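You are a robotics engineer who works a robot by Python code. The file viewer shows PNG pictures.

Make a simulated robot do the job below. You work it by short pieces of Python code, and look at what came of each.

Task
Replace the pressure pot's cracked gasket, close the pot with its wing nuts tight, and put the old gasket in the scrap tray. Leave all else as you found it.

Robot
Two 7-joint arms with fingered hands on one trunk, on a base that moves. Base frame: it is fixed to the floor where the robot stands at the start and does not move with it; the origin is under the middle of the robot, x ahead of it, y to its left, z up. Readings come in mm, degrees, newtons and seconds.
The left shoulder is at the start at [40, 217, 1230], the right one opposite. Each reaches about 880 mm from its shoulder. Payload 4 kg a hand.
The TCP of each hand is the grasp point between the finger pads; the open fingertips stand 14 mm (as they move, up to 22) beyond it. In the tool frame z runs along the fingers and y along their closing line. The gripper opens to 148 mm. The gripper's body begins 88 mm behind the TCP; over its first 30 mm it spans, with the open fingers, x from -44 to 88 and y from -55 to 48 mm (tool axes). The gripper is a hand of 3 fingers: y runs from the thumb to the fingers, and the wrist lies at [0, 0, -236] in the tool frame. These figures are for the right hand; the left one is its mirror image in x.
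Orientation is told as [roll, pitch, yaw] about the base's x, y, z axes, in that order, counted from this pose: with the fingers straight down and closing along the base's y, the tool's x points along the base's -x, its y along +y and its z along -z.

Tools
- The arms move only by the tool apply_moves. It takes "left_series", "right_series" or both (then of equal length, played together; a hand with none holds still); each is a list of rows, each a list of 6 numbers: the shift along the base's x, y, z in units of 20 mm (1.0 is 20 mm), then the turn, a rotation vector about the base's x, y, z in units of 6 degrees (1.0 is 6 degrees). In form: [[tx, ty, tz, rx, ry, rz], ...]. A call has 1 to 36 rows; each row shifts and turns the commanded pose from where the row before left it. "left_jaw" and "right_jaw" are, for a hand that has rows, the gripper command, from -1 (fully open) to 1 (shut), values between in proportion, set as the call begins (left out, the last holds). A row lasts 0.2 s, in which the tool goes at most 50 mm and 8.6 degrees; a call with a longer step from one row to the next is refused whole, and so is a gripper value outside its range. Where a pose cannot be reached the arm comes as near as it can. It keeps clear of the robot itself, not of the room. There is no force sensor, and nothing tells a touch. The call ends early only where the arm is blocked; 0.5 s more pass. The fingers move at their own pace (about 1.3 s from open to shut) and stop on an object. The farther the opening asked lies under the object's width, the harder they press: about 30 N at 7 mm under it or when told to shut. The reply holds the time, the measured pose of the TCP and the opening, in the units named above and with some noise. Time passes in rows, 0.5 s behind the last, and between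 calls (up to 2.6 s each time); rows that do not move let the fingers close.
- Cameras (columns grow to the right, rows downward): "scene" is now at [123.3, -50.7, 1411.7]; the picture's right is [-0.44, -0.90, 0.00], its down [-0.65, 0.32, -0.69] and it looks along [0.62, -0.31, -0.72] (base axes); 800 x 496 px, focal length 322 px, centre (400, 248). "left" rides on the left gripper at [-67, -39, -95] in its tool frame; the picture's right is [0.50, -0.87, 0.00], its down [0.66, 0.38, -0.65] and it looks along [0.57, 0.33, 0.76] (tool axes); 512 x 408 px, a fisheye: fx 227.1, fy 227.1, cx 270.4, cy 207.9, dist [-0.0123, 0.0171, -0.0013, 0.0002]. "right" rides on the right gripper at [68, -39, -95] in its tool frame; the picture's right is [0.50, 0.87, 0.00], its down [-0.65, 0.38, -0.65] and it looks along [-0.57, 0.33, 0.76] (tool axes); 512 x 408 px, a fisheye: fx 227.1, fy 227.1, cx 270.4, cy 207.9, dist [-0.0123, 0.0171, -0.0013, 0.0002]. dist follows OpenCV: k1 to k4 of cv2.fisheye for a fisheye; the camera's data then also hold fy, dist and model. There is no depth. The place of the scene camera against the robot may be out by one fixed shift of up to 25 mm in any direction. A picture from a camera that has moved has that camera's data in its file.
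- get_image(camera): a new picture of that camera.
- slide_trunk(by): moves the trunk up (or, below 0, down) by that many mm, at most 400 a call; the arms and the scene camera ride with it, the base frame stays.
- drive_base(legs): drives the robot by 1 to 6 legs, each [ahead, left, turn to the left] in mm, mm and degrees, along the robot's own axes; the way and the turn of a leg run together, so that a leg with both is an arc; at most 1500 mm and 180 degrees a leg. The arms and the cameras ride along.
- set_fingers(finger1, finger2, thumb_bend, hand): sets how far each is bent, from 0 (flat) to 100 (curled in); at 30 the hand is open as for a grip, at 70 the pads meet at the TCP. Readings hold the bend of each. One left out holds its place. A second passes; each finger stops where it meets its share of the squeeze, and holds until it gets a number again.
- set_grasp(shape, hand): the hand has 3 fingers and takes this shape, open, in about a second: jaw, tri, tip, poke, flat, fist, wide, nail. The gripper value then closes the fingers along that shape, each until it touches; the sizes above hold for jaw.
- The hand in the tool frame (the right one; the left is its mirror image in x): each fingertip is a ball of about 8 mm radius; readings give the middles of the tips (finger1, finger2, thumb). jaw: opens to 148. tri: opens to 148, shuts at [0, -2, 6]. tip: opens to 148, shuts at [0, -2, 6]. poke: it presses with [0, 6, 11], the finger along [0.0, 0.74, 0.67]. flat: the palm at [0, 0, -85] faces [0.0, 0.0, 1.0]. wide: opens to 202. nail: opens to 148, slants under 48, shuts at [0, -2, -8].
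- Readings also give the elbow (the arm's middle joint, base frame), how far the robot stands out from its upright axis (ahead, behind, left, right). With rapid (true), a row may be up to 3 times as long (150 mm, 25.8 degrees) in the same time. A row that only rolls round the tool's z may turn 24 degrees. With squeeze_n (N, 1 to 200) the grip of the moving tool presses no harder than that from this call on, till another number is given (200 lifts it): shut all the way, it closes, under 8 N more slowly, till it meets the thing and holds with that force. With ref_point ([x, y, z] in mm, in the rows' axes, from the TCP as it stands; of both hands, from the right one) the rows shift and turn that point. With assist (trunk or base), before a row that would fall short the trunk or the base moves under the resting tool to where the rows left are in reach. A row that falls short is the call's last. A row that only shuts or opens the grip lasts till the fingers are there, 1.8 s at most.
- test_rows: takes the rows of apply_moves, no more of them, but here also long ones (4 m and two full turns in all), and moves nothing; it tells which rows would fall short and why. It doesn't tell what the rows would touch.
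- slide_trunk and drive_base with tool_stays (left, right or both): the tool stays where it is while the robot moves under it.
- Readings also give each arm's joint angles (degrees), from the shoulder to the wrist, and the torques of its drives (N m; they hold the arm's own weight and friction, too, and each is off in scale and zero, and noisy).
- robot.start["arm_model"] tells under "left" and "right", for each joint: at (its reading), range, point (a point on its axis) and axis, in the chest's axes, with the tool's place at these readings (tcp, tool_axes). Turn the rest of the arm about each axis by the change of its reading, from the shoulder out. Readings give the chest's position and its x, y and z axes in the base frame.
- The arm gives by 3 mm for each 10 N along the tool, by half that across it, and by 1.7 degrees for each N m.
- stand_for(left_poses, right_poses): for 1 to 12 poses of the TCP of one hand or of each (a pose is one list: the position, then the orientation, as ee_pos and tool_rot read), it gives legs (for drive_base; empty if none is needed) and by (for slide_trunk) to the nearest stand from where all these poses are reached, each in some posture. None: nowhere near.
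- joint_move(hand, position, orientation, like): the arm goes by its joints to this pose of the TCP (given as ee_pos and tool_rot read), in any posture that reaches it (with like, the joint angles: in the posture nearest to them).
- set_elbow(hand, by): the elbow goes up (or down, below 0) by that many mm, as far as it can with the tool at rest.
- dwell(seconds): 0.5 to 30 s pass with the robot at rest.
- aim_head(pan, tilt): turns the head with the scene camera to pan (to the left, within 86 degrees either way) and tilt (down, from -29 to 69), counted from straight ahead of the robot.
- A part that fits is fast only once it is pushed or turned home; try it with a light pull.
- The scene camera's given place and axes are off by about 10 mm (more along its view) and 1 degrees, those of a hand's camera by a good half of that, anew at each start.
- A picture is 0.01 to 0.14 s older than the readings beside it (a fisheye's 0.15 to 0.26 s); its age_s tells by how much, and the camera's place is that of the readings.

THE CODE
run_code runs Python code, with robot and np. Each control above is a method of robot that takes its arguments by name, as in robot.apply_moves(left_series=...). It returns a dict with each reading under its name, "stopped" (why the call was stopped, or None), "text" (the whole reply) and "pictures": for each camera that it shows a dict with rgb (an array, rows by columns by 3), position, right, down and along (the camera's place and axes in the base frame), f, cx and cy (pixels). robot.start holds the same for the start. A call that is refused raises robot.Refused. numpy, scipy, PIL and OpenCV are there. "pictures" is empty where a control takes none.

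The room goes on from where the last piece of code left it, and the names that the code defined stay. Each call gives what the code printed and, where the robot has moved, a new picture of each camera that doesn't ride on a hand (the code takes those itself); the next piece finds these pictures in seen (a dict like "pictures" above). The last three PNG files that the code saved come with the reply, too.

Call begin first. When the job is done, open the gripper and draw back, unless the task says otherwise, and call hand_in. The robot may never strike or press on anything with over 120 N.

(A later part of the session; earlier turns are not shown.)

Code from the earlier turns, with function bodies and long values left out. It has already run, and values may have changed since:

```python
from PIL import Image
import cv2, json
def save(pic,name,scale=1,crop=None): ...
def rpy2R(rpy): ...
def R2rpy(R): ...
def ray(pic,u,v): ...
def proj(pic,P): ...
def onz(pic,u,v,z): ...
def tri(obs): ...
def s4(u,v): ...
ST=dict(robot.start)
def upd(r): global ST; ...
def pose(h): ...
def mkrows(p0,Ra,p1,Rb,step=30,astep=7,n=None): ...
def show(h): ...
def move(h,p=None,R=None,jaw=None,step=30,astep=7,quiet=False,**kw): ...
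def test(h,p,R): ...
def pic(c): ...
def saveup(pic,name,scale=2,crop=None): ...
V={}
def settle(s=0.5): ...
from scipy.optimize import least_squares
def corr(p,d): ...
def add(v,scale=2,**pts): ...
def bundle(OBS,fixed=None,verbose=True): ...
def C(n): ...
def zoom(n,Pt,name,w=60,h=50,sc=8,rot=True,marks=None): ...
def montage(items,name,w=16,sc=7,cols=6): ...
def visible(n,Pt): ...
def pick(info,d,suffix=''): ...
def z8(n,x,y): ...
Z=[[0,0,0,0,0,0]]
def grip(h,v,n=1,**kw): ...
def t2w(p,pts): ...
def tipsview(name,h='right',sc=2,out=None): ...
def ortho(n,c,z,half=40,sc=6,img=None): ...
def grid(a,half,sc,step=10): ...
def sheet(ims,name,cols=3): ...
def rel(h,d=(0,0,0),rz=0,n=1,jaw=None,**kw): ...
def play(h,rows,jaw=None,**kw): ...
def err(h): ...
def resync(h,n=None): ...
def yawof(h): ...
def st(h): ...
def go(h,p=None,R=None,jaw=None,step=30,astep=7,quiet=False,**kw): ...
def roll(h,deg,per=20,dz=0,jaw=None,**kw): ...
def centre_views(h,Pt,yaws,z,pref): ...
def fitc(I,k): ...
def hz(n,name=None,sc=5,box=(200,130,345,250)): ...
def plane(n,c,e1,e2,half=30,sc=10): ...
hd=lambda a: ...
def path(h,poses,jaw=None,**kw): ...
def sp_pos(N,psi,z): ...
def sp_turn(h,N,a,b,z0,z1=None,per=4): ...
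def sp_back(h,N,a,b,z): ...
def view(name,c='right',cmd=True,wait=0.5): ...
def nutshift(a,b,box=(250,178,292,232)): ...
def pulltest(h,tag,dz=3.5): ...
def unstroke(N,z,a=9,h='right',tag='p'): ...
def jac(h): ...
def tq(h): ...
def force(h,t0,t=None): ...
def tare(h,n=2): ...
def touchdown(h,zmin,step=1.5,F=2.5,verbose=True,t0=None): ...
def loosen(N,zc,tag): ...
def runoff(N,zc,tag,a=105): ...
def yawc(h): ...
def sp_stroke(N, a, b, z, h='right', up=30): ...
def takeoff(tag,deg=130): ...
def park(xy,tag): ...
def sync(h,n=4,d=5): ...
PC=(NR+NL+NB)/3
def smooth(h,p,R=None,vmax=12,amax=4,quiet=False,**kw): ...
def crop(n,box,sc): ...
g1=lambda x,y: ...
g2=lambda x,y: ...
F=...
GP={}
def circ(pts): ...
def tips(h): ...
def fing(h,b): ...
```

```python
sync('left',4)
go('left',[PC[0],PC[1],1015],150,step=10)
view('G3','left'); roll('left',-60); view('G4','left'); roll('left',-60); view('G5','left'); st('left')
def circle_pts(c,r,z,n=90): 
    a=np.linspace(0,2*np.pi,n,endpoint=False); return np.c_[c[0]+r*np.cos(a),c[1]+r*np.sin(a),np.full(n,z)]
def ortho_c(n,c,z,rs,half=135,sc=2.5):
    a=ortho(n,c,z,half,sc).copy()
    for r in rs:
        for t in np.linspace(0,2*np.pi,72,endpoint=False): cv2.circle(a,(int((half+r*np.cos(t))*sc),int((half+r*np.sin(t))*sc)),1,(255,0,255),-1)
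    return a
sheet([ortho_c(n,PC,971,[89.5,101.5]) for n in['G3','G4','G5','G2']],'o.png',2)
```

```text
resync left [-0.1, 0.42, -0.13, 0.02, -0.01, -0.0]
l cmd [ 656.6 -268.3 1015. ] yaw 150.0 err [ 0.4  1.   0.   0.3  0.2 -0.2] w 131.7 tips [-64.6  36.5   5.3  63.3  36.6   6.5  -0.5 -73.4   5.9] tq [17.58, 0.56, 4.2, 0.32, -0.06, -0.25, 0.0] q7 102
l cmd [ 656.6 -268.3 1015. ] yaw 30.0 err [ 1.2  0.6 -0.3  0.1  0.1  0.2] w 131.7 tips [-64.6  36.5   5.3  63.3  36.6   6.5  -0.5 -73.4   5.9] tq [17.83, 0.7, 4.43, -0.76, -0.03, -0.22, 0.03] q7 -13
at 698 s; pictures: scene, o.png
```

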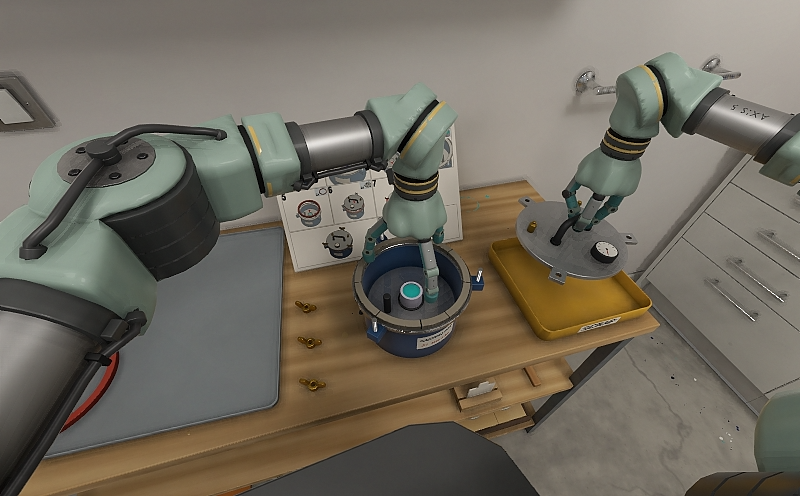

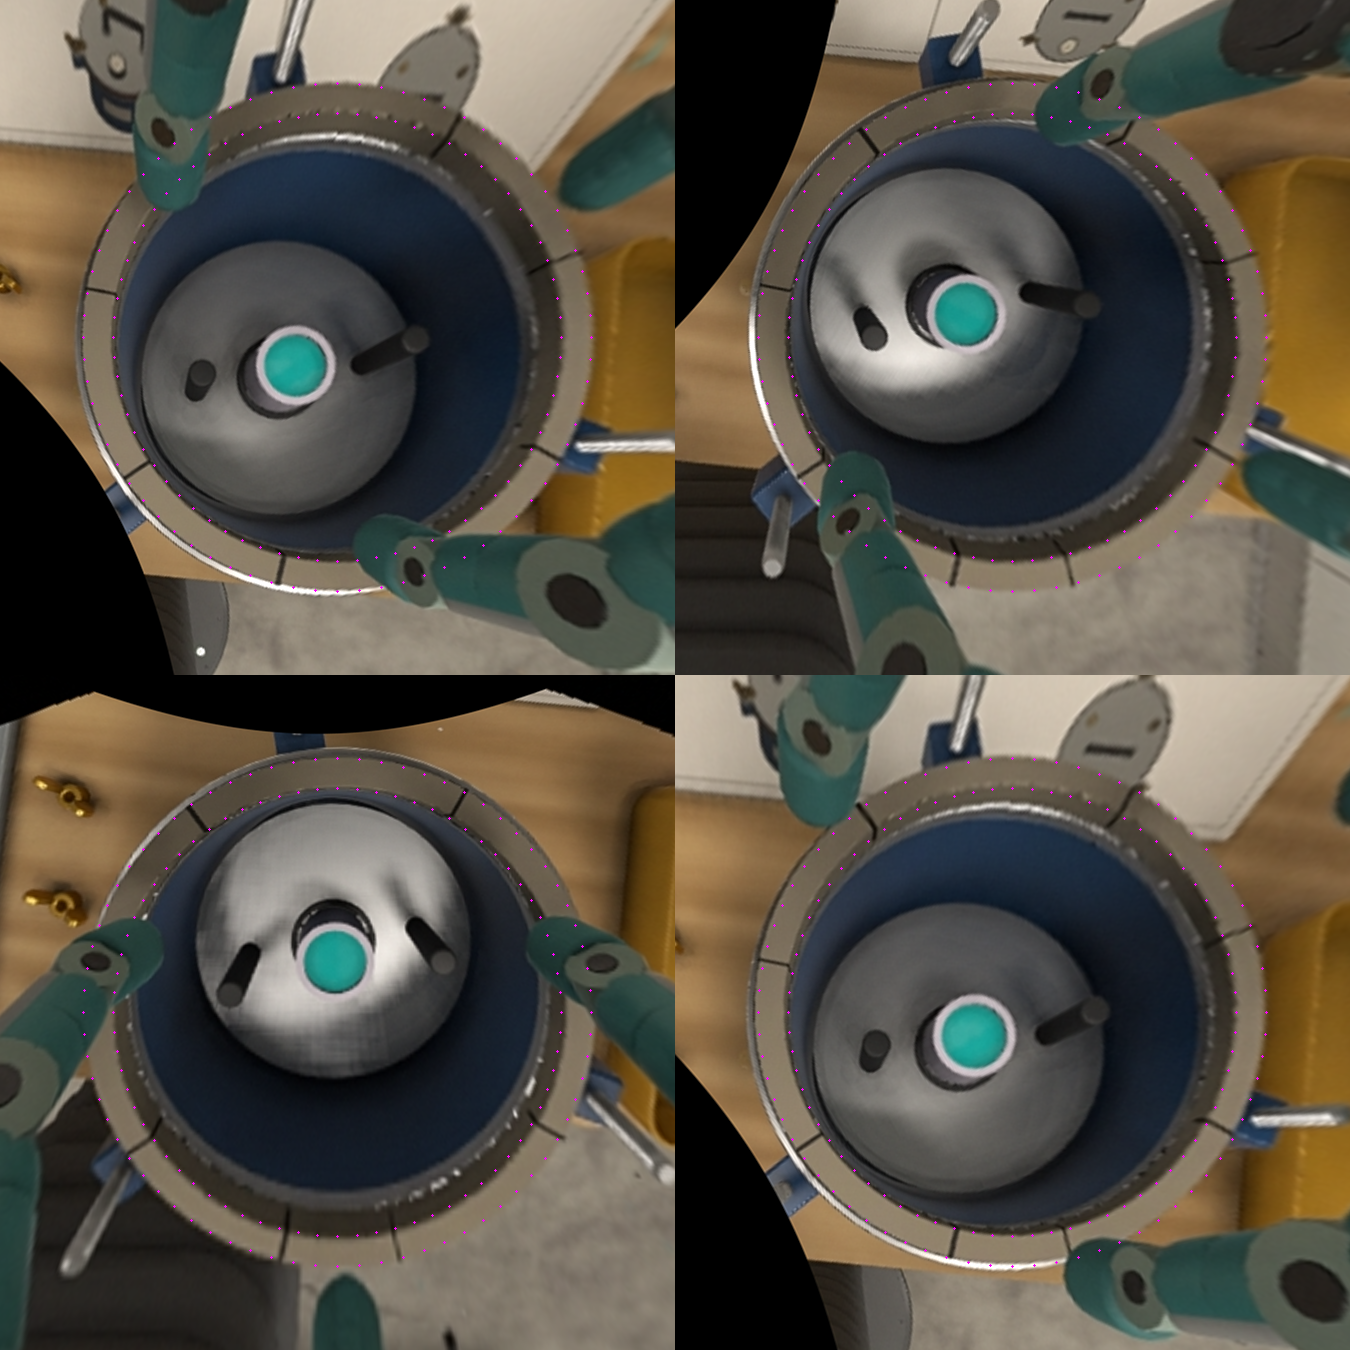

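```python
GC=np.array([657.3,-267.6])
roll('left',9); play('left',Z,-0.74); settle(); print(tips('left'))
go('left',[*GC,992],39,step=8)
touchdown('left',968,F=2.5); st('left'); print(tips('left'))
```

```text
r [96.1 96.  94.8] z [-2.5 -3.6 -2.1] bend [19.0, 18.0, 14.0]
l cmd [ 657.3 -267.6  992. ] yaw 39.0 err [-0.5  0.7  1.1  0.2  0.1 -0. ] w 177.3 tips [-83.2  48.1  -2.5  83.2  47.8  -3.6   0.5 -94.8  -2.1] tq [17.35, 0.99, 4.26, -0.34, -0.13, -0.32, 0.02] q7 -3
z 989.0 F [-0.2  0.7  1.2] ez -0.3
z 987.5 F [-0.1  0.6  0.9] ez 0.9
z 986.0 F [-0.2  0.3  0.3] ez 0.1
z 984.5 F [-0.1  0.4  0. ] ez -0.6
z 983.0 F [-0.2  0.3  0.6] ez -0.2
z 981.5 F [-0.3  0.5  0.8] ez -0.0
z 980.0 F [0.  0.5 1.2] ez 0.6
z 978.5 F [-0.6  0.9  2.3] ez 0.5
z 977.0 F [-0.7  1.4  3.4] ez 1.7
l cmd [ 657.3 -267.6  977. ] yaw 39.0 err [ 0.2 -0.3  1.7  0.2  0.1 -0. ] w 176.4 tips [-83.2  48.1  -2.5  83.2  47.8  -3.6  -0.3 -95.8  -2.9] tq [16.29, -0.29, 3.73, -0.66, -0.23, -0.5, -0.02] q7 -3
r [96.1 96.  95.8] z [-2.5 -3.6 -2.9] bend [18.0, 18.0, 12.0]
at 708 s; pictures: scene
```

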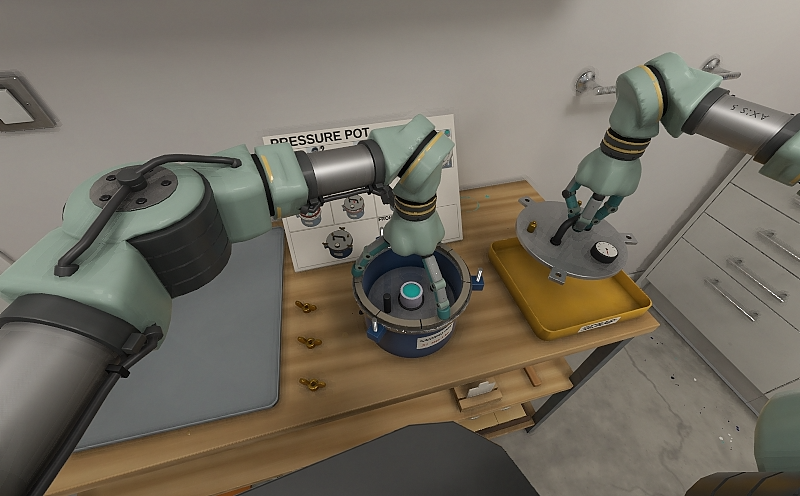

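```python
rel('left',(0,0,14),n=2); play('left',Z,-0.3); settle(); print(tips('left'))
go('left',[*GC,978.5],39,step=5); t0=tare('left'); view('G6','left')
for v in[-0.40,-0.47,-0.54]:
    play('left',Z,v); settle(); print(v,ST['left_grip_width'],tips('left'),force('left',t0)[:3])
view('G7','left')
rel('left',(0,0,8),n=4); view('G8','left'); print(tips('left'),force('left',t0)[:3])
save(V['G7'],'a.png',2); save(V['G8'],'b.png',2)
```

```text
r [72.9 73.2 73. ] z [6.1 6.1 5.6] bend [35.0, 35.0, 36.0]
l cmd [ 657.3 -267.6  978.5] yaw 39.0 err [ 0.6 -0.8 -0.7  0.2  0.1 -0.1] w 129.1 tips [-62.7  37.1   6.1  63.6  36.8   5.4  -0.4 -73.    5.6] tq [17.58, 0.78, 4.24, -0.46, -0.08, -0.32, 0.02] q7 -3
-0.4 141.2 r [79.6 78.1 78.9] z [6.  6.2 5.5] bend [32.0, 32.0, 32.0] [ 0.2  0.3 -0. ]
-0.47 148.1 r [82.8 82.7 82.2] z [6.  5.6 6.5] bend [29.0, 29.0, 30.0] [-0.   0.2 -0. ]
-0.54 148.4 r [84.9 83.1 82.5] z [4.7 5.  5. ] bend [27.0, 29.0, 31.0] [-0.   0.7 -0.2]
r [83.9 83.4 84.6] z [4.2 3.4 4.4] bend [29.0, 28.0, 31.0] [ 0.   0.1 -0.7]
at 725 s; pictures: scene, a.png, b.png
```

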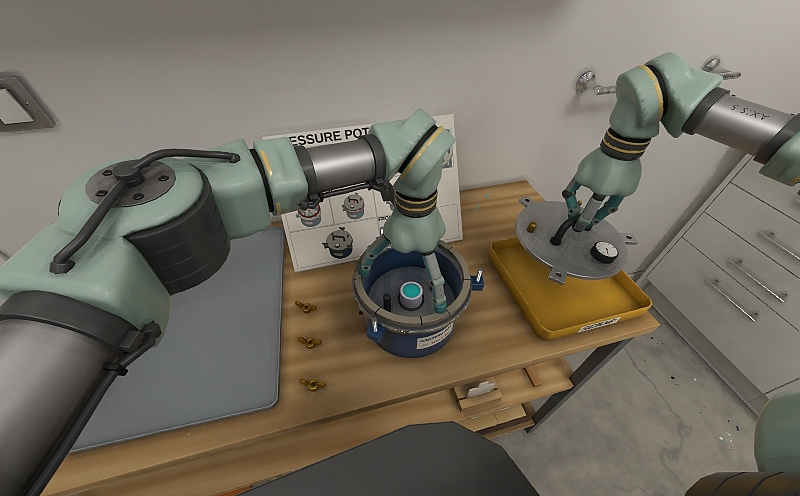

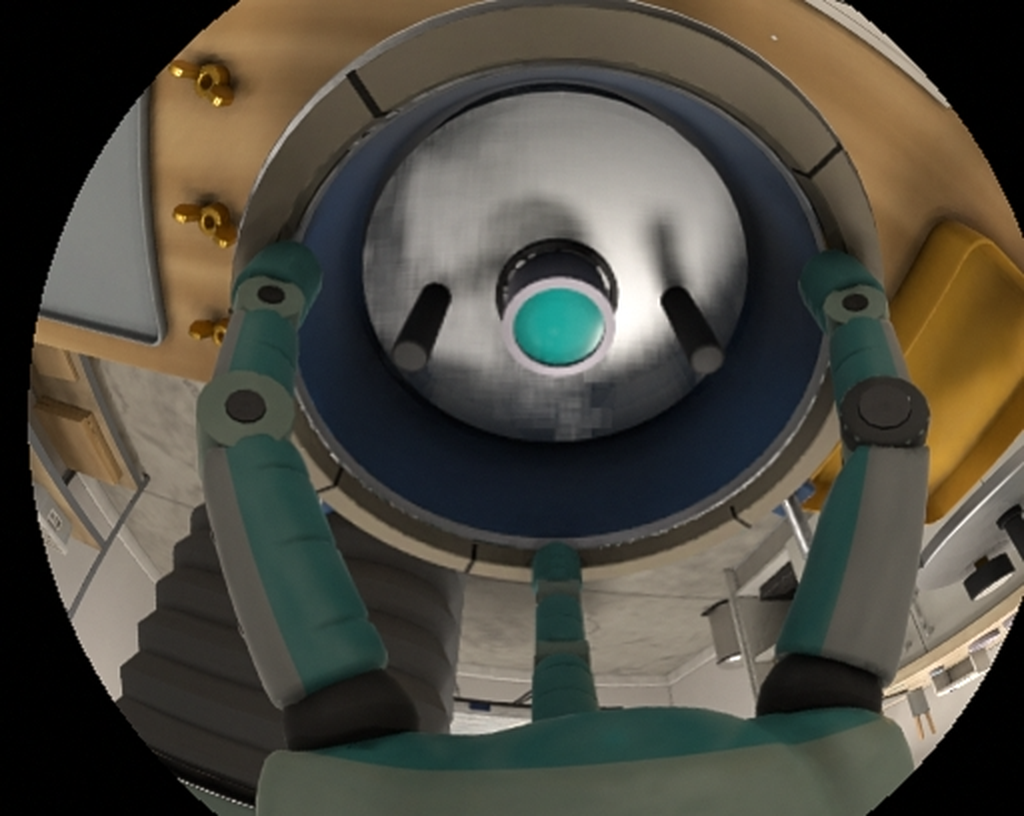

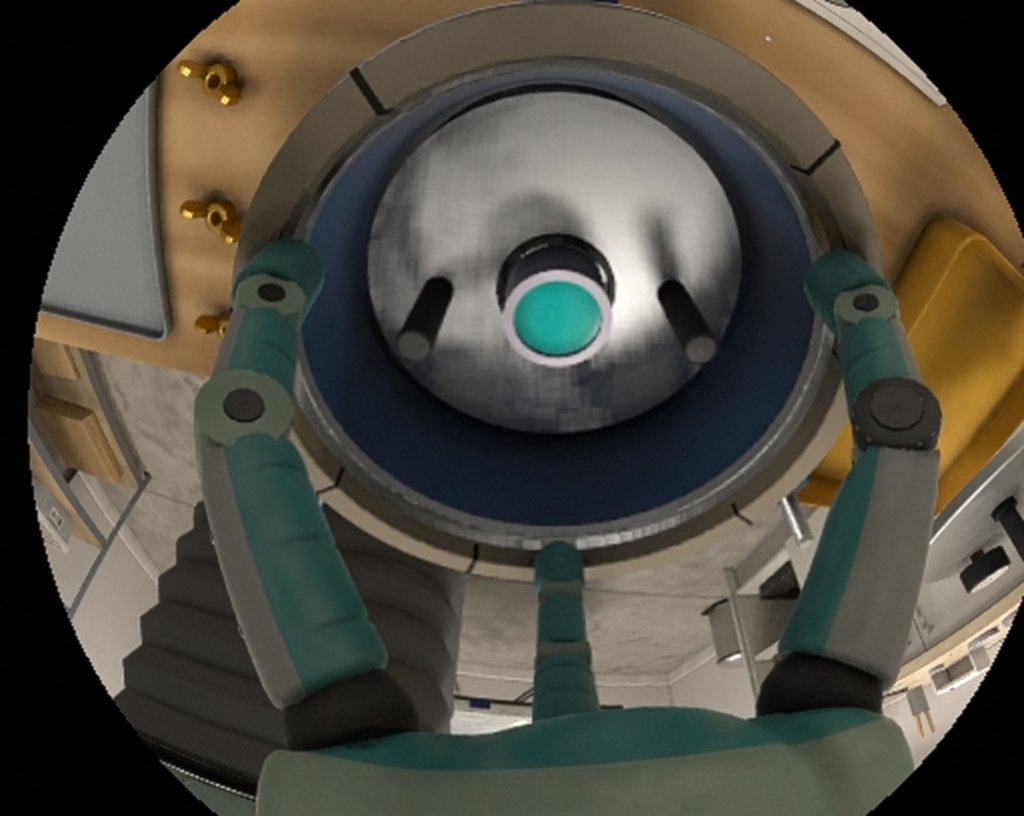

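```python
settle(2.0); view('G9','left'); print(tips('left'))
smooth('left',[*GC,1025],vmax=10); view('G10','left'); print(tips('left'))
sheet([crop(n,(230,240,330,310),5) for n in['G7','G8','G9','G10']],'a.png',2)
view('S6','scene'); save(V['S6'],'s.png',5,(330,190,510,370))
```

```text
r [85.2 85.  82.1] z [4.1 3.3 5.3] bend [28.0, 28.0, 31.0]
l cmd [ 657.3 -267.6 1025. ] yaw 39.0 err [-0.8 -0.3 -1.4  0.1  0.1 -0. ] w 155.3 tips [-74.9  42.3   4.1  73.6  43.5   3.8   0.2 -84.8   4.1] tq [18.3, 0.85, 4.35, -0.82, 0.01, -0.16, 0.02] q7 -5
r [86.  85.5 84.8] z [4.1 3.8 4.1] bend [27.0, 27.0, 22.0]
at 731 s; pictures: scene, a.png, s.png
```

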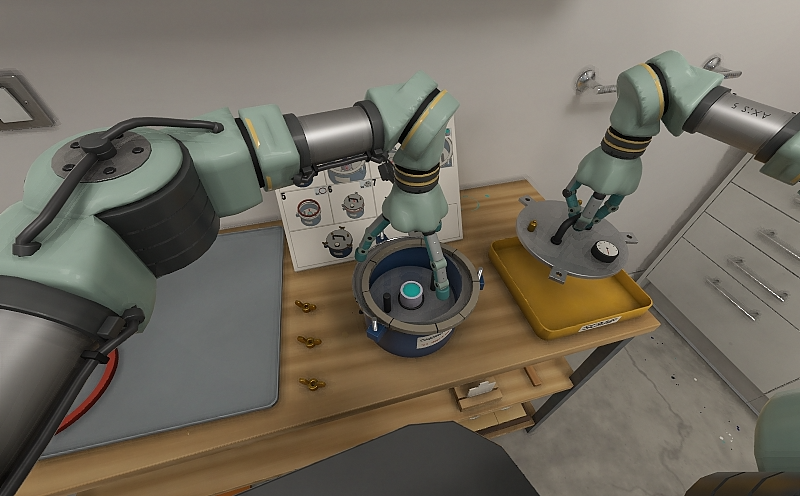

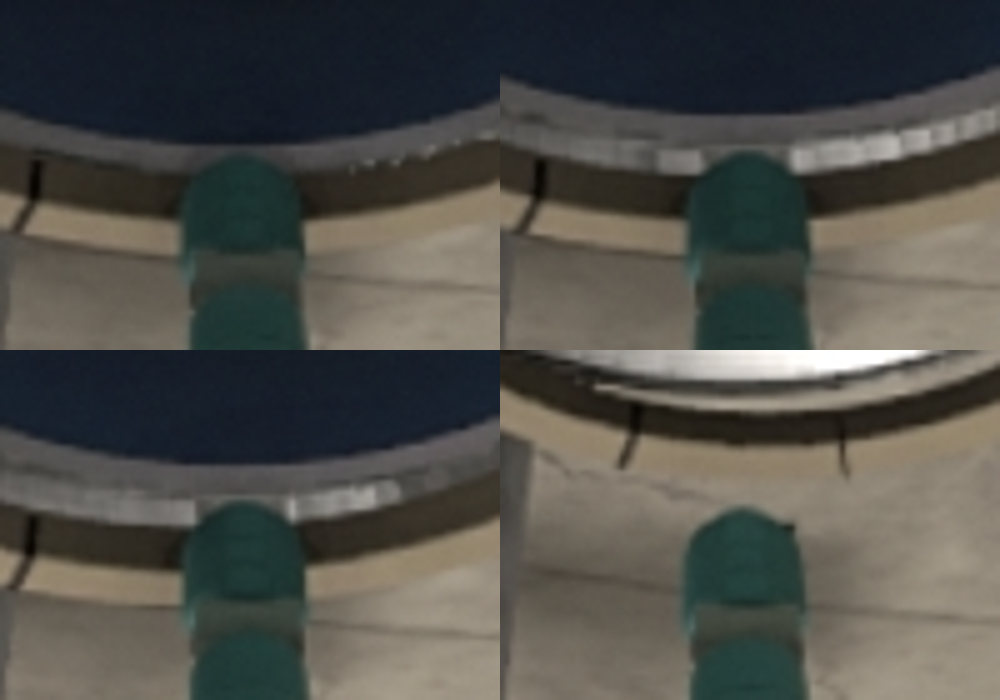

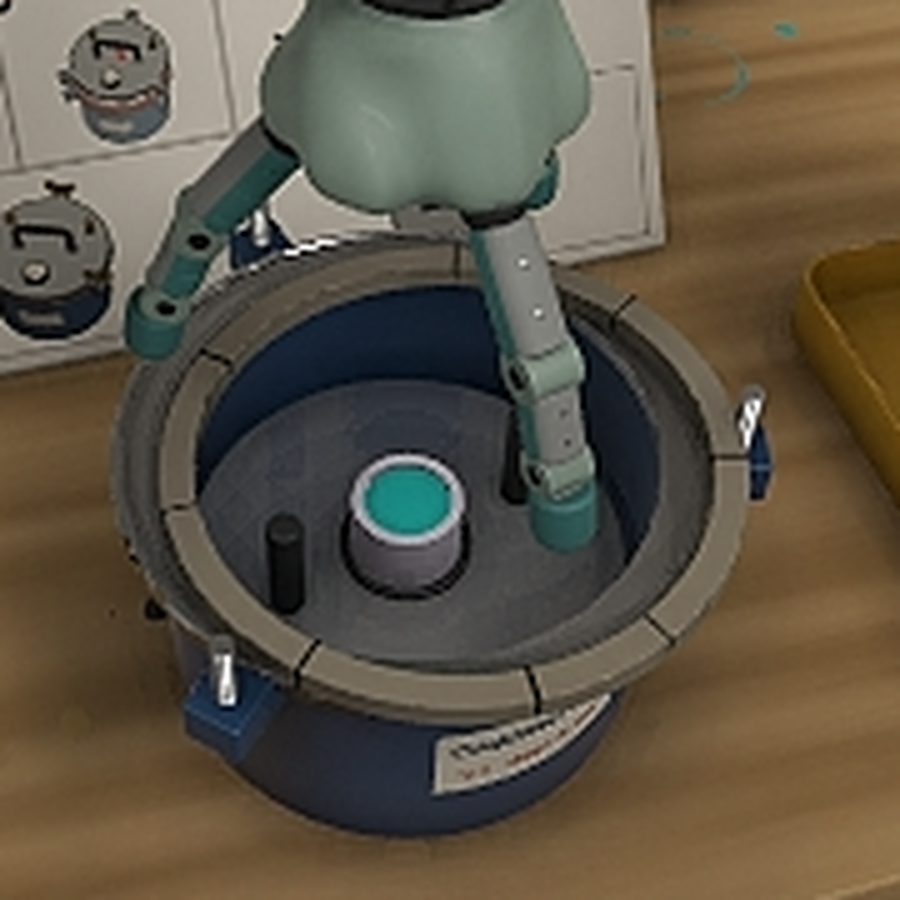

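```python
play('left',Z,-0.1); view('G11','left'); print(tips('left'))
roll('left',60); view('G12','left'); roll('left',-60)
sheet([ortho_c(n,PC,971,[89.5,101.5]) for n in['G11','G12']],'o.png',2); save(V['G11'],'a.png',2)
```

```text
r [63.6 63.8 63.5] z [5.9 6.1 6. ] bend [40.0, 40.0, 40.0]
at 736 s; pictures: scene, o.png, a.png
```

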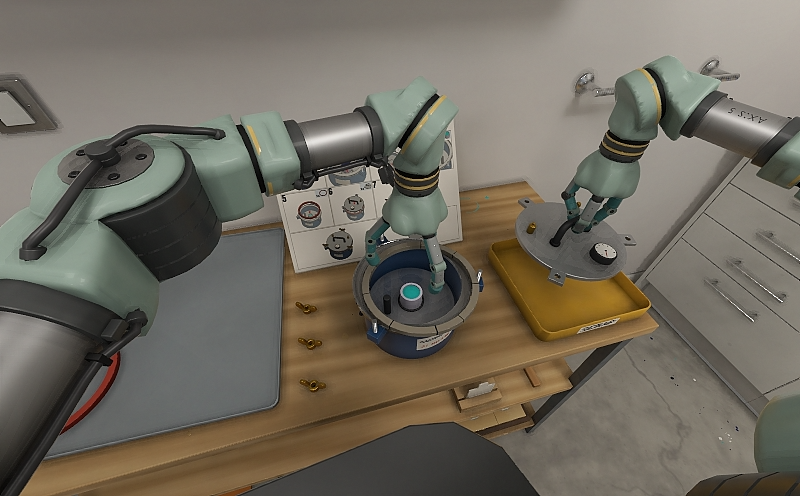

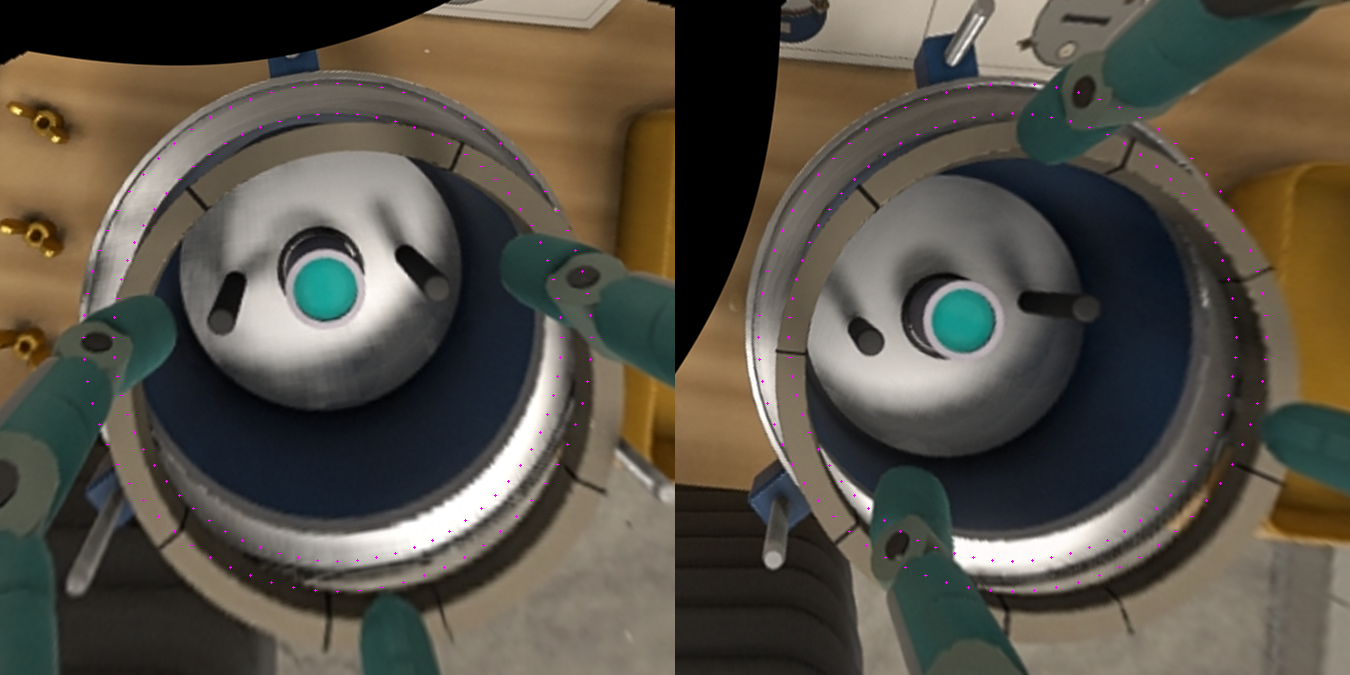

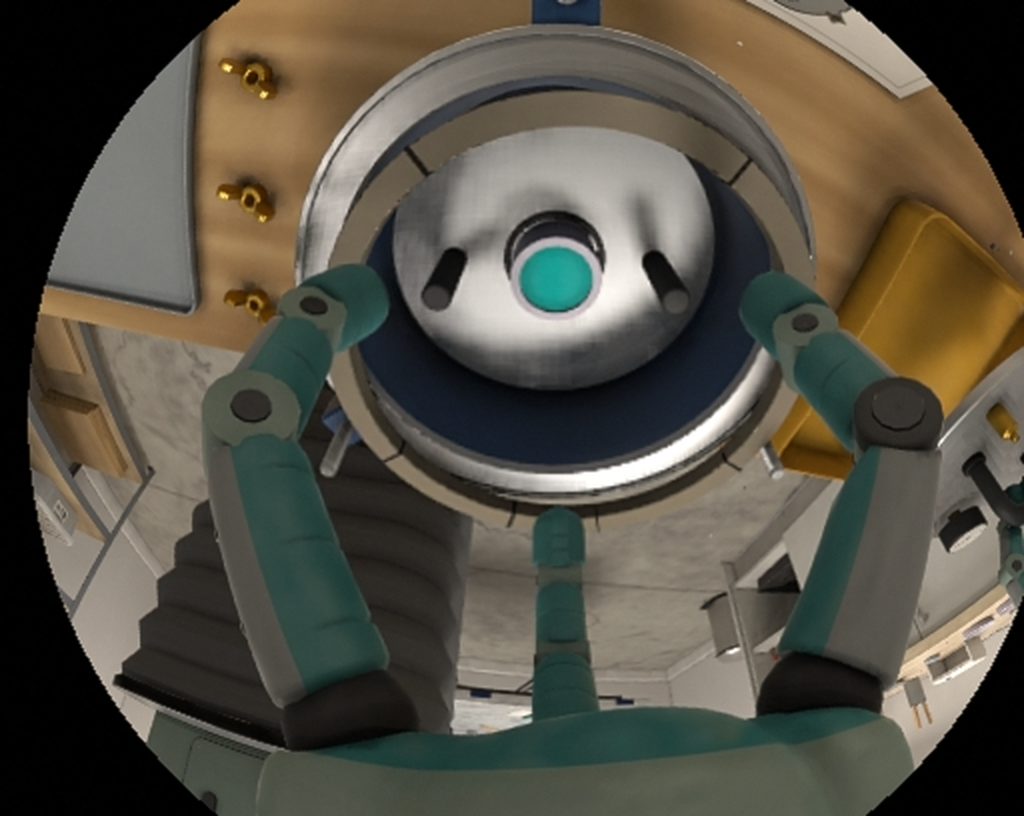

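```python
play('left',Z,0.07); settle(); print(tips('left'))
sync('left',4)
go('left',[*GC,978.5],39,step=8); t0=tare('left')
for v in[-0.1,-0.25,-0.36,-0.43]:
    play('left',Z,v); print(v,ST['left_grip_width'],tips('left'),force('left',t0)[:3])
view('G13','left')
play('left',Z,-0.49); settle(); print(ST['left_grip_width'],tips('left'),force('left',t0)[:3])
view('G14','left')
rel('left',(0,0,4),n=2); ims=[crop('G13',(230,240,330,310),4),crop('G14',(230,240,330,310),4)]
for i in range(4):
    view('G%d'%(15+i),'left',wait=2.0); print(ST['left_grip_width'],np.array(ST['left_fingertips']).ravel(),ST['left_bend'],force('left',t0)[:3]); ims.append(crop('G%d'%(15+i),(230,240,330,310),4))
sheet(ims,'a.png',3); save(V['G18'],'b.png',2)
```

```text
r [53.6 53.9 55. ] z [6.6 6.6 5.4] bend [45.0, 45.0, 45.0]
resync left [-0.35, 0.53, -1.2, 0.21, 0.3, 0.2]
l cmd [ 657.3 -267.6  978.5] yaw 39.0 err [ 2.4 -0.9  1.2  0.1 -0.1  0.1] w 94.0 tips [-46.7  26.3   6.6  46.9  26.6   6.6  -0.2 -55.    5.4] tq [17.6, -0.27, 4.36, -0.54, -0.07, -0.31, 0.0] q7 -3
-0.1 109.1 r [62.8 62.2 63.4] z [5.9 5.3 5.4] bend [40.0, 40.0, 41.0] [ 0.4 -0.1 -0.5]
-0.25 125.7 r [70.9 69.9 70.7] z [6.3 5.7 5.9] bend [36.0, 36.0, 36.0] [-0.2 -0.4 -0.1]
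-0.36 136.3 r [74.2 75.5 75.8] z [7.3 5.9 5.9] bend [34.0, 33.0, 34.0] [-2.1 -3.1 -0.5]
-0.43 143.6 r [75.7 79.6 78. ] z [8.3 5.9 7.2] bend [33.0, 31.0, 31.0] [-4.3 -5.7 -0.7]
141.7 r [86.9 83.3 80.2] z [-0.7  5.4  4.9] bend [26.0, 29.0, 31.0] [-1.2 -6.4 -1.4]
148.1 [-71.5  41.8   6.7  72.4  41.4   5.    0.6 -83.    5.4] [29.0, 29.0, 30.0] [-0.2  0.4 -0.1]
148.1 [-71.5  41.8   6.7  72.4  41.4   5.    0.6 -83.    5.4] [29.0, 29.0, 30.0] [-0.3  0.4  0.3]
148.1 [-71.5  41.8   6.7  72.4  41.4   5.    0.6 -83.    5.4] [29.0, 29.0, 30.0] [-0.1  0.4 -0.3]
148.1 [-71.5  41.8   6.7  72.4  41.4   5.    0.6 -83.    5.4] [29.0, 29.0, 30.0] [-0.2  0.4 -0.2]
at 760 s; pictures: scene, a.png, b.png
```

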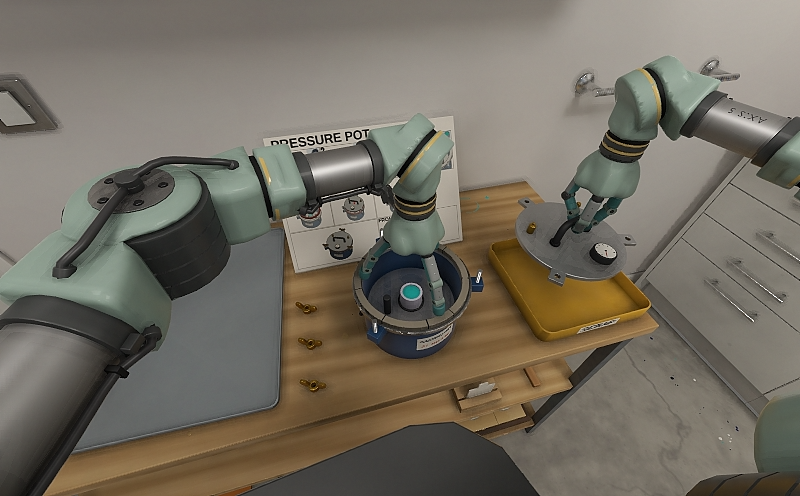

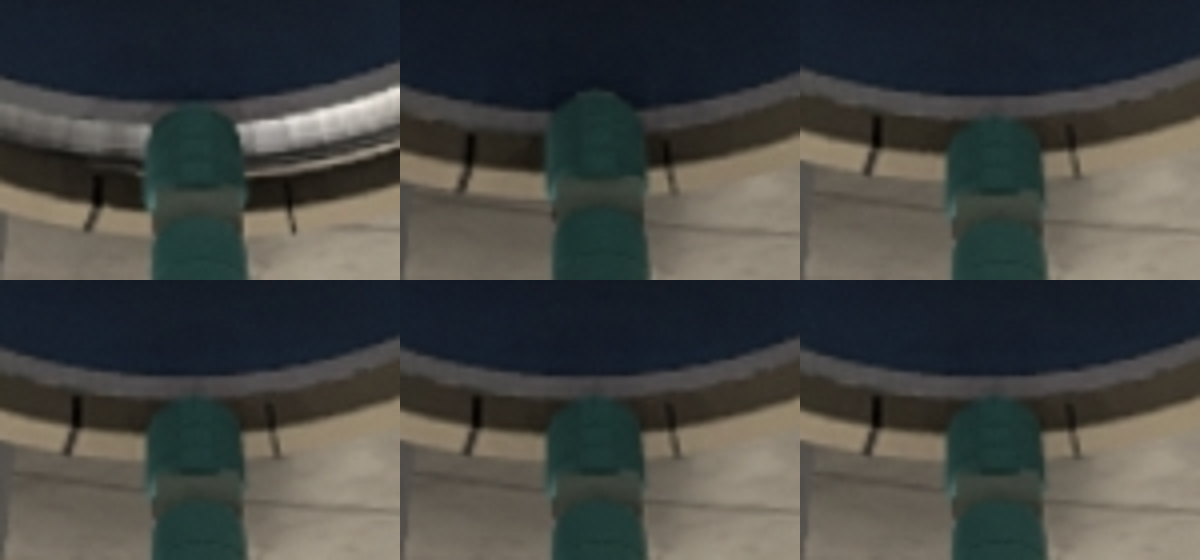

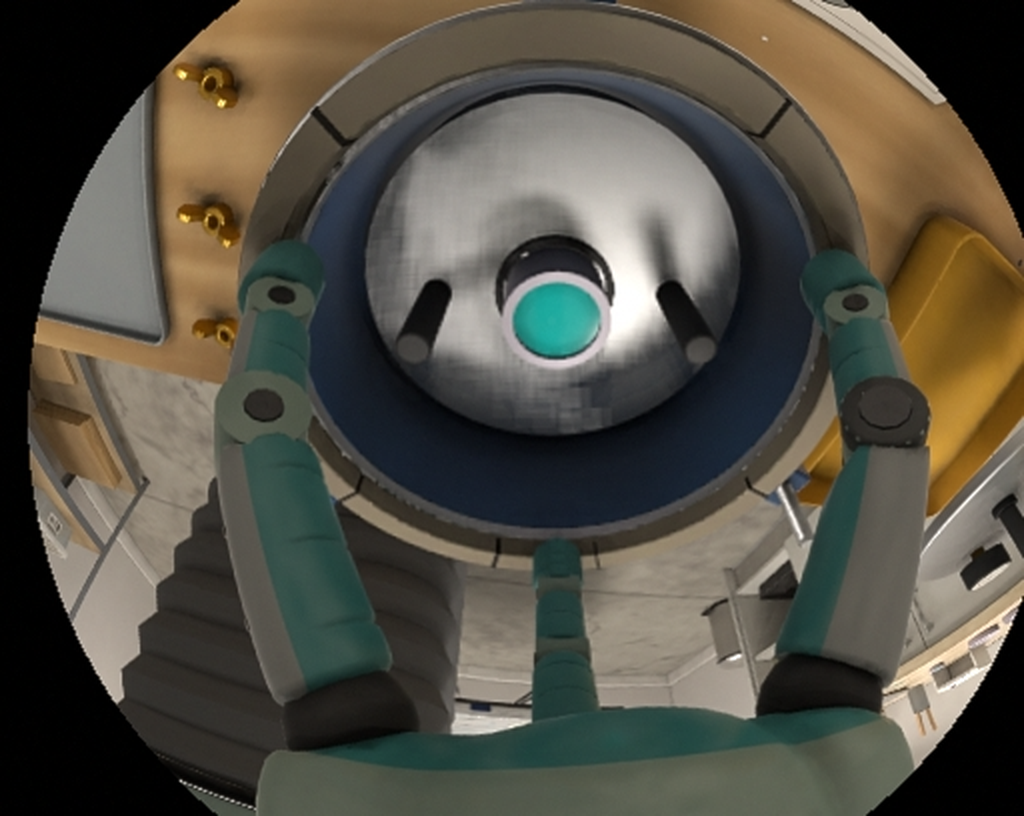

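```python
play('left',Z,-0.2)
go('left',[*GC,1040],39,step=15)
upd(robot.set_grasp(shape='nail',hand='left')); print(tips('left'))
ims=[]
for v in[0.2,0.4,0.55,0.7,0.85,1.0]:
    play('left',Z,v,squeeze_n=5); settle(); print(v,ST['left_grip_width'],np.array(ST['left_fingertips']).ravel(),ST['left_bend'])
    view('N','left',wait=0); ims.append(crop('N',(180,130,380,300),2.2))
sheet(ims,'a.png',3)
play('left',Z,0.55); view('S7','scene'); save(V['S7'],'s.png',6,(340,180,490,330))
```

```text
l cmd [ 657.3 -267.6 1040. ] yaw 39.0 err [ 0.7 -1.4  0.1 -0.3 -0.3 -0.1] w 121.3 tips [-60.2  35.2   5.6  59.8  33.4   5.8  -0.3 -68.6   5.6] tq [18.6, 1.0, 4.39, -1.11, 0.07, -0.15, -0.05] q7 -5
r [80.8 81.5 80.3] z [6.3 5.6 6.1] bend [30.0, 31.0, 31.0]
0.2 58.5 [-31.4  18.6  -1.8  31.5  17.5  -2.2   0.1 -38.1  -2. ] [56.0, 56.0, 45.0]
0.4 43.5 [-26.3  15.1  -8.   25.3  15.2  -8.3  -0.2 -31.4  -7.8] [62.0, 62.0, 51.0]
0.55 32.7 [-21.5  12.8  -8.2  22.6  11.9  -7.7  -0.4 -25.   -7.7] [65.0, 65.0, 54.0]
0.7 21.8 [-17.3   7.8  -7.9  15.4   9.7  -8.2  -0.6 -19.4  -8.2] [70.0, 70.0, 57.0]
0.85 11.5 [-11.2   8.1  -8.1  11.4   7.5  -8.    0.7 -14.   -8.9] [72.0, 72.0, 60.0]
1.0 0.1 [-7.4  4.5 -8.   7.3  4.3 -8.1 -0.1 -6.4 -7.9] [74.0, 74.0, 64.0]
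at 777 s; pictures: scene, a.png, s.png
```

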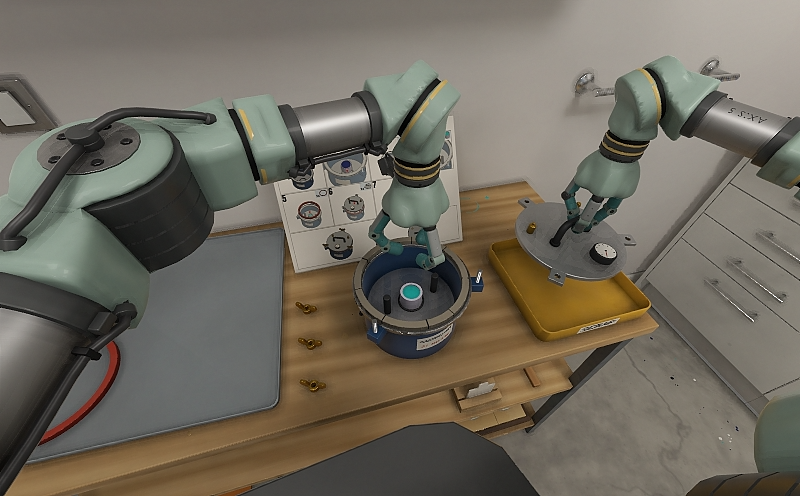

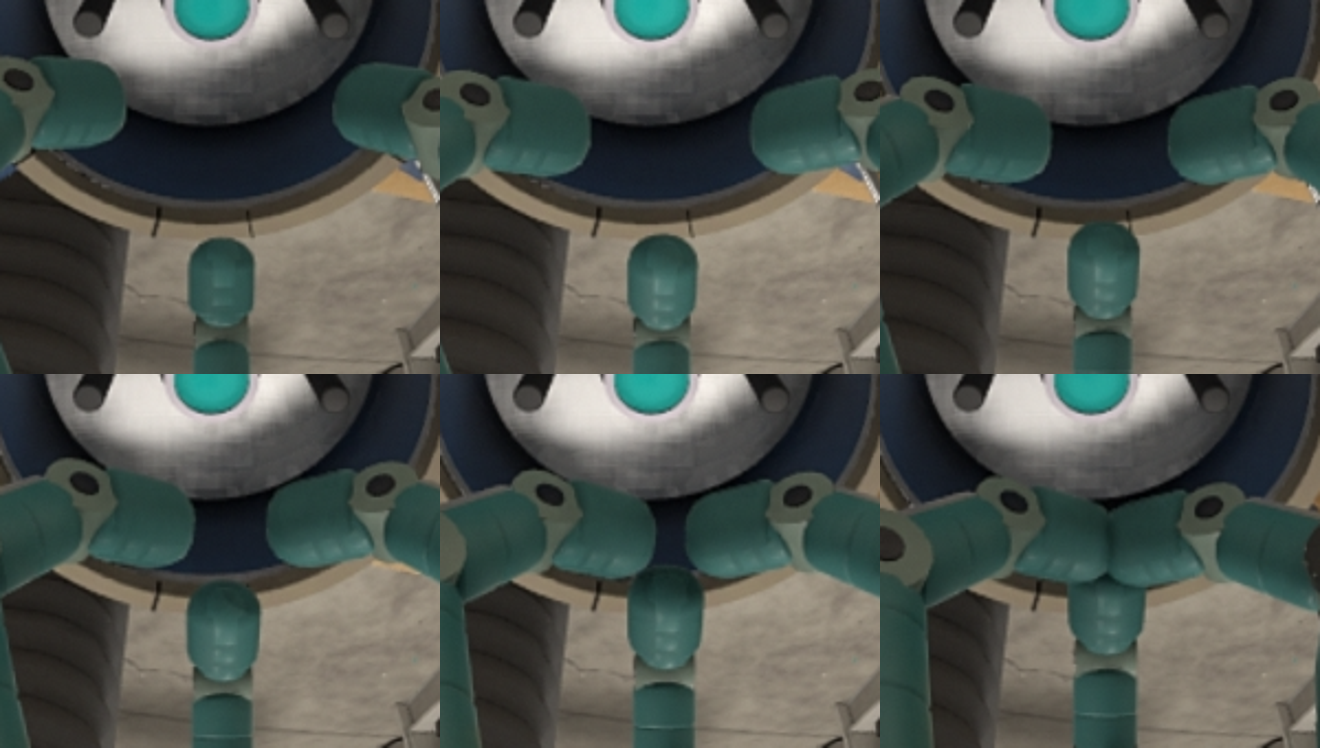

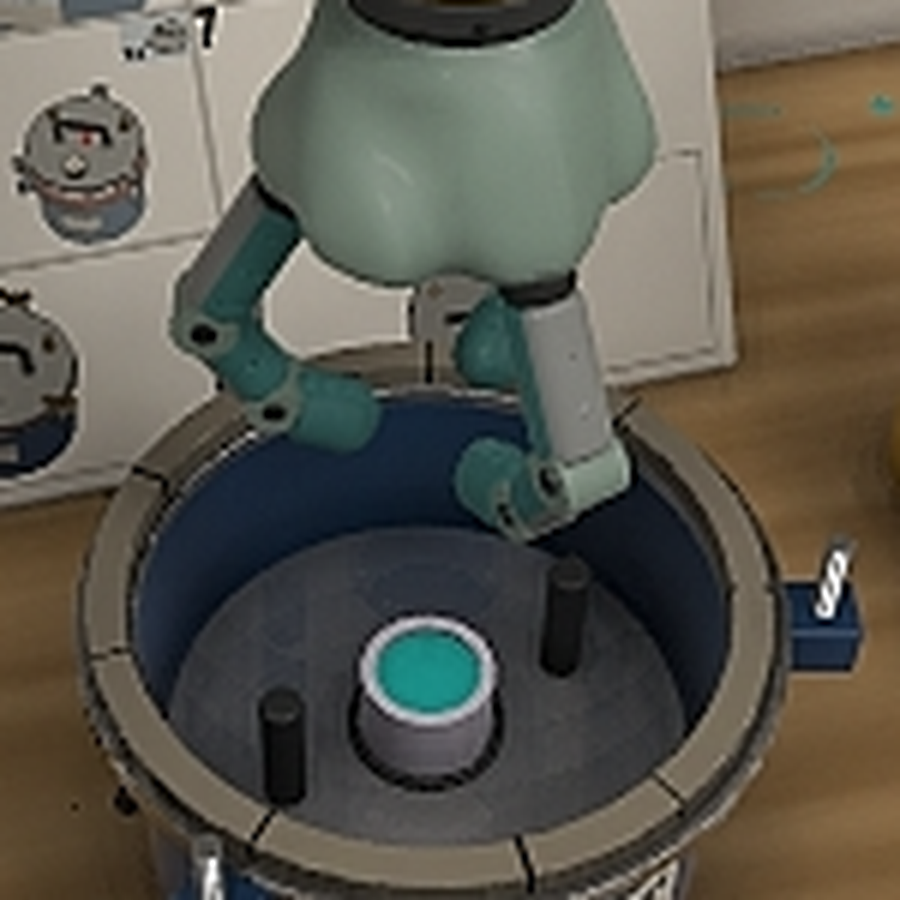

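```python
roll('left',120)
PP=GC+(95.5-4.7)*hd(69)[:2]
go('left',[*PP,1000],159,step=15); sync('left',4)
play('left',Z,0.8); settle()
go('left',[*(GC+(95.5-7)*hd(69)[:2]),986],159,step=8)
touchdown('left',966,F=2.3); st('left'); view('N0','left'); save(V['N0'],'a.png',2)
```

```text
l cmd [ 689.8 -182.8 1000. ] yaw 159.0 err [ 1.   0.4  2.   0.3  0.2 -0.2] w 32.1 tips [-20.5  12.4  -7.9  21.4  12.1  -8.1  -0.1 -24.7  -8.8] tq [19.21, -0.94, 4.57, 0.22, 0.05, -0.18, -0.05] q7 108
resync left [0.36, -0.69, 1.58, 0.32, 0.2, -0.2]
l cmd [ 689. -185.  986.] yaw 159.0 err [ 1.1  0.1 -1.   0.4 -0.1 -0.2] w 14.5 tips [-13.3   8.   -8.3  13.4   6.8  -8.2  -0.5 -15.7  -8.3] tq [18.72, -1.15, 4.67, 0.79, -0.08, -0.27, 0.02] q7 109
z 983.0 F [-0.3  0.6  1.1] ez -0.7
z 981.5 F [-0.3  0.8  1.4] ez -0.1
z 980.0 F [-0.4  0.5  1. ] ez 1.2
z 978.5 F [-0.4  0.8  1.5] ez -0.8
z 977.0 F [-0.5  0.3  0.7] ez -0.2
z 975.5 F [-0.3  0.   0.5] ez 0.6
z 974.0 F [-0.2  0.5  1.4] ez 0.2
z 972.5 F [-0.4  1.2  3.5] ez 1.4
l cmd [ 689.  -185.   972.5] yaw 159.0 err [-0.5  0.9  1.4  0.4 -0.1 -0.2] w 14.9 tips [-13.3   8.   -8.3  13.4   6.8  -8.2  -0.5 -15.7  -8.3] tq [17.47, -1.28, 4.13, 0.42, 0.0, -0.37, -0.02] q7 110
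at 792 s; pictures: scene, a.png
```

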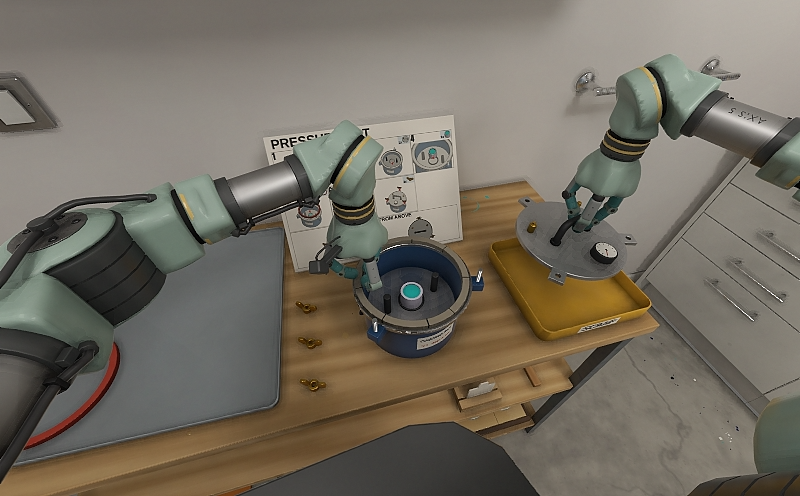

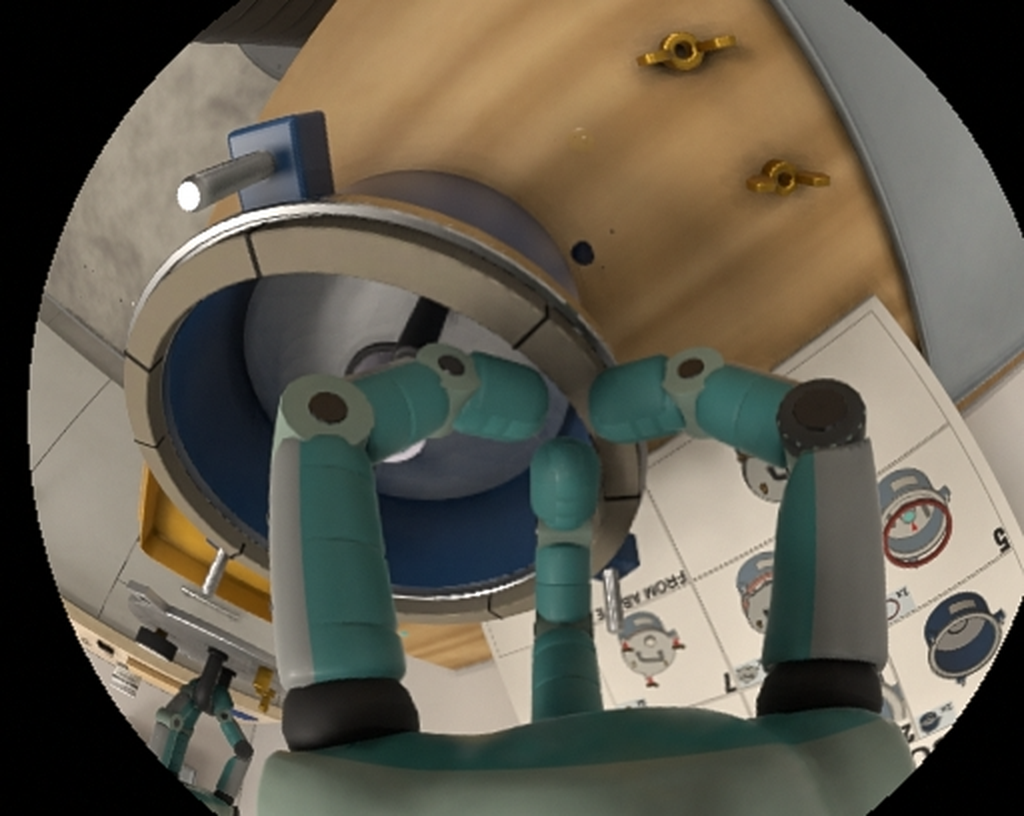

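```python
rel('left',(0,0,10),n=2); play('left',Z,0.45); settle()
go('left',[*PP,982],159,quiet=True); go('left',[*PP,967.3],159,step=4); t0=tare('left'); view('N1','left',wait=0)
play('left',Z,1,squeeze_n=12); settle(); st('left'); print(force('left',t0)[:3]); view('N2','left',wait=0)
rel('left',(0,0,8),n=2); view('N3','left'); st('left'); print(force('left',t0)[:3])
rel('left',(0,0,8),n=2); view('N4','left'); st('left'); print(force('left',t0)[:3])
sheet([crop(n,(50,80,380,330),2) for n in['N1','N2','N3','N4']],'a.png',2)
view('S7','scene'); save(V['S7'],'s.png',5,(320,200,500,360))
```

```text
l cmd [ 689.8 -182.8  967.3] yaw 159.0 err [-0.1  0.3 -0.7  0.4 -0.1 -0.2] w 39.6 tips [-24.   13.8  -7.8  25.6  14.2  -8.4   0.1 -28.9  -7.8] tq [18.9, -1.84, 4.47, 0.63, -0.06, -0.26, 0.04] q7 110
l cmd [ 689.8 -182.8  967.3] yaw 159.0 err [-0.1  0.2 -0.5  0.3 -0.3 -0.2] w 9.6 tips [ -6.    4.6  -7.2   6.    5.   -7.5  -0.5 -20.2  -8.5] tq [19.05, -2.08, 4.9, 0.91, 0.19, -0.33, 0.06] q7 110
[0.3 1.8 0.7]
l cmd [ 689.8 -182.8  975.3] yaw 159.0 err [ 0.6 -0.6 -1.   0.3 -0.2 -0.2] w 7.3 tips [ -6.2   3.4  -8.5   5.9   3.9  -7.9   0.5 -18.1  -7.6] tq [19.33, -1.86, 4.76, 0.61, 0.06, -0.19, -0.02] q7 110
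[0.1 0.4 0. ]
l cmd [ 689.8 -182.8  983.3] yaw 159.0 err [ 1.3 -0.4 -0.8  0.3 -0.2 -0.2] w 6.8 tips [ -6.2   3.4  -8.5   5.    4.   -8.3  -0.1 -17.6  -9.6] tq [19.78, -0.8, 4.73, 0.7, 0.04, -0.16, -0.02] q7 109
[-0.  -0.4 -0.4]
at 807 s; pictures: scene, a.png, s.png
```

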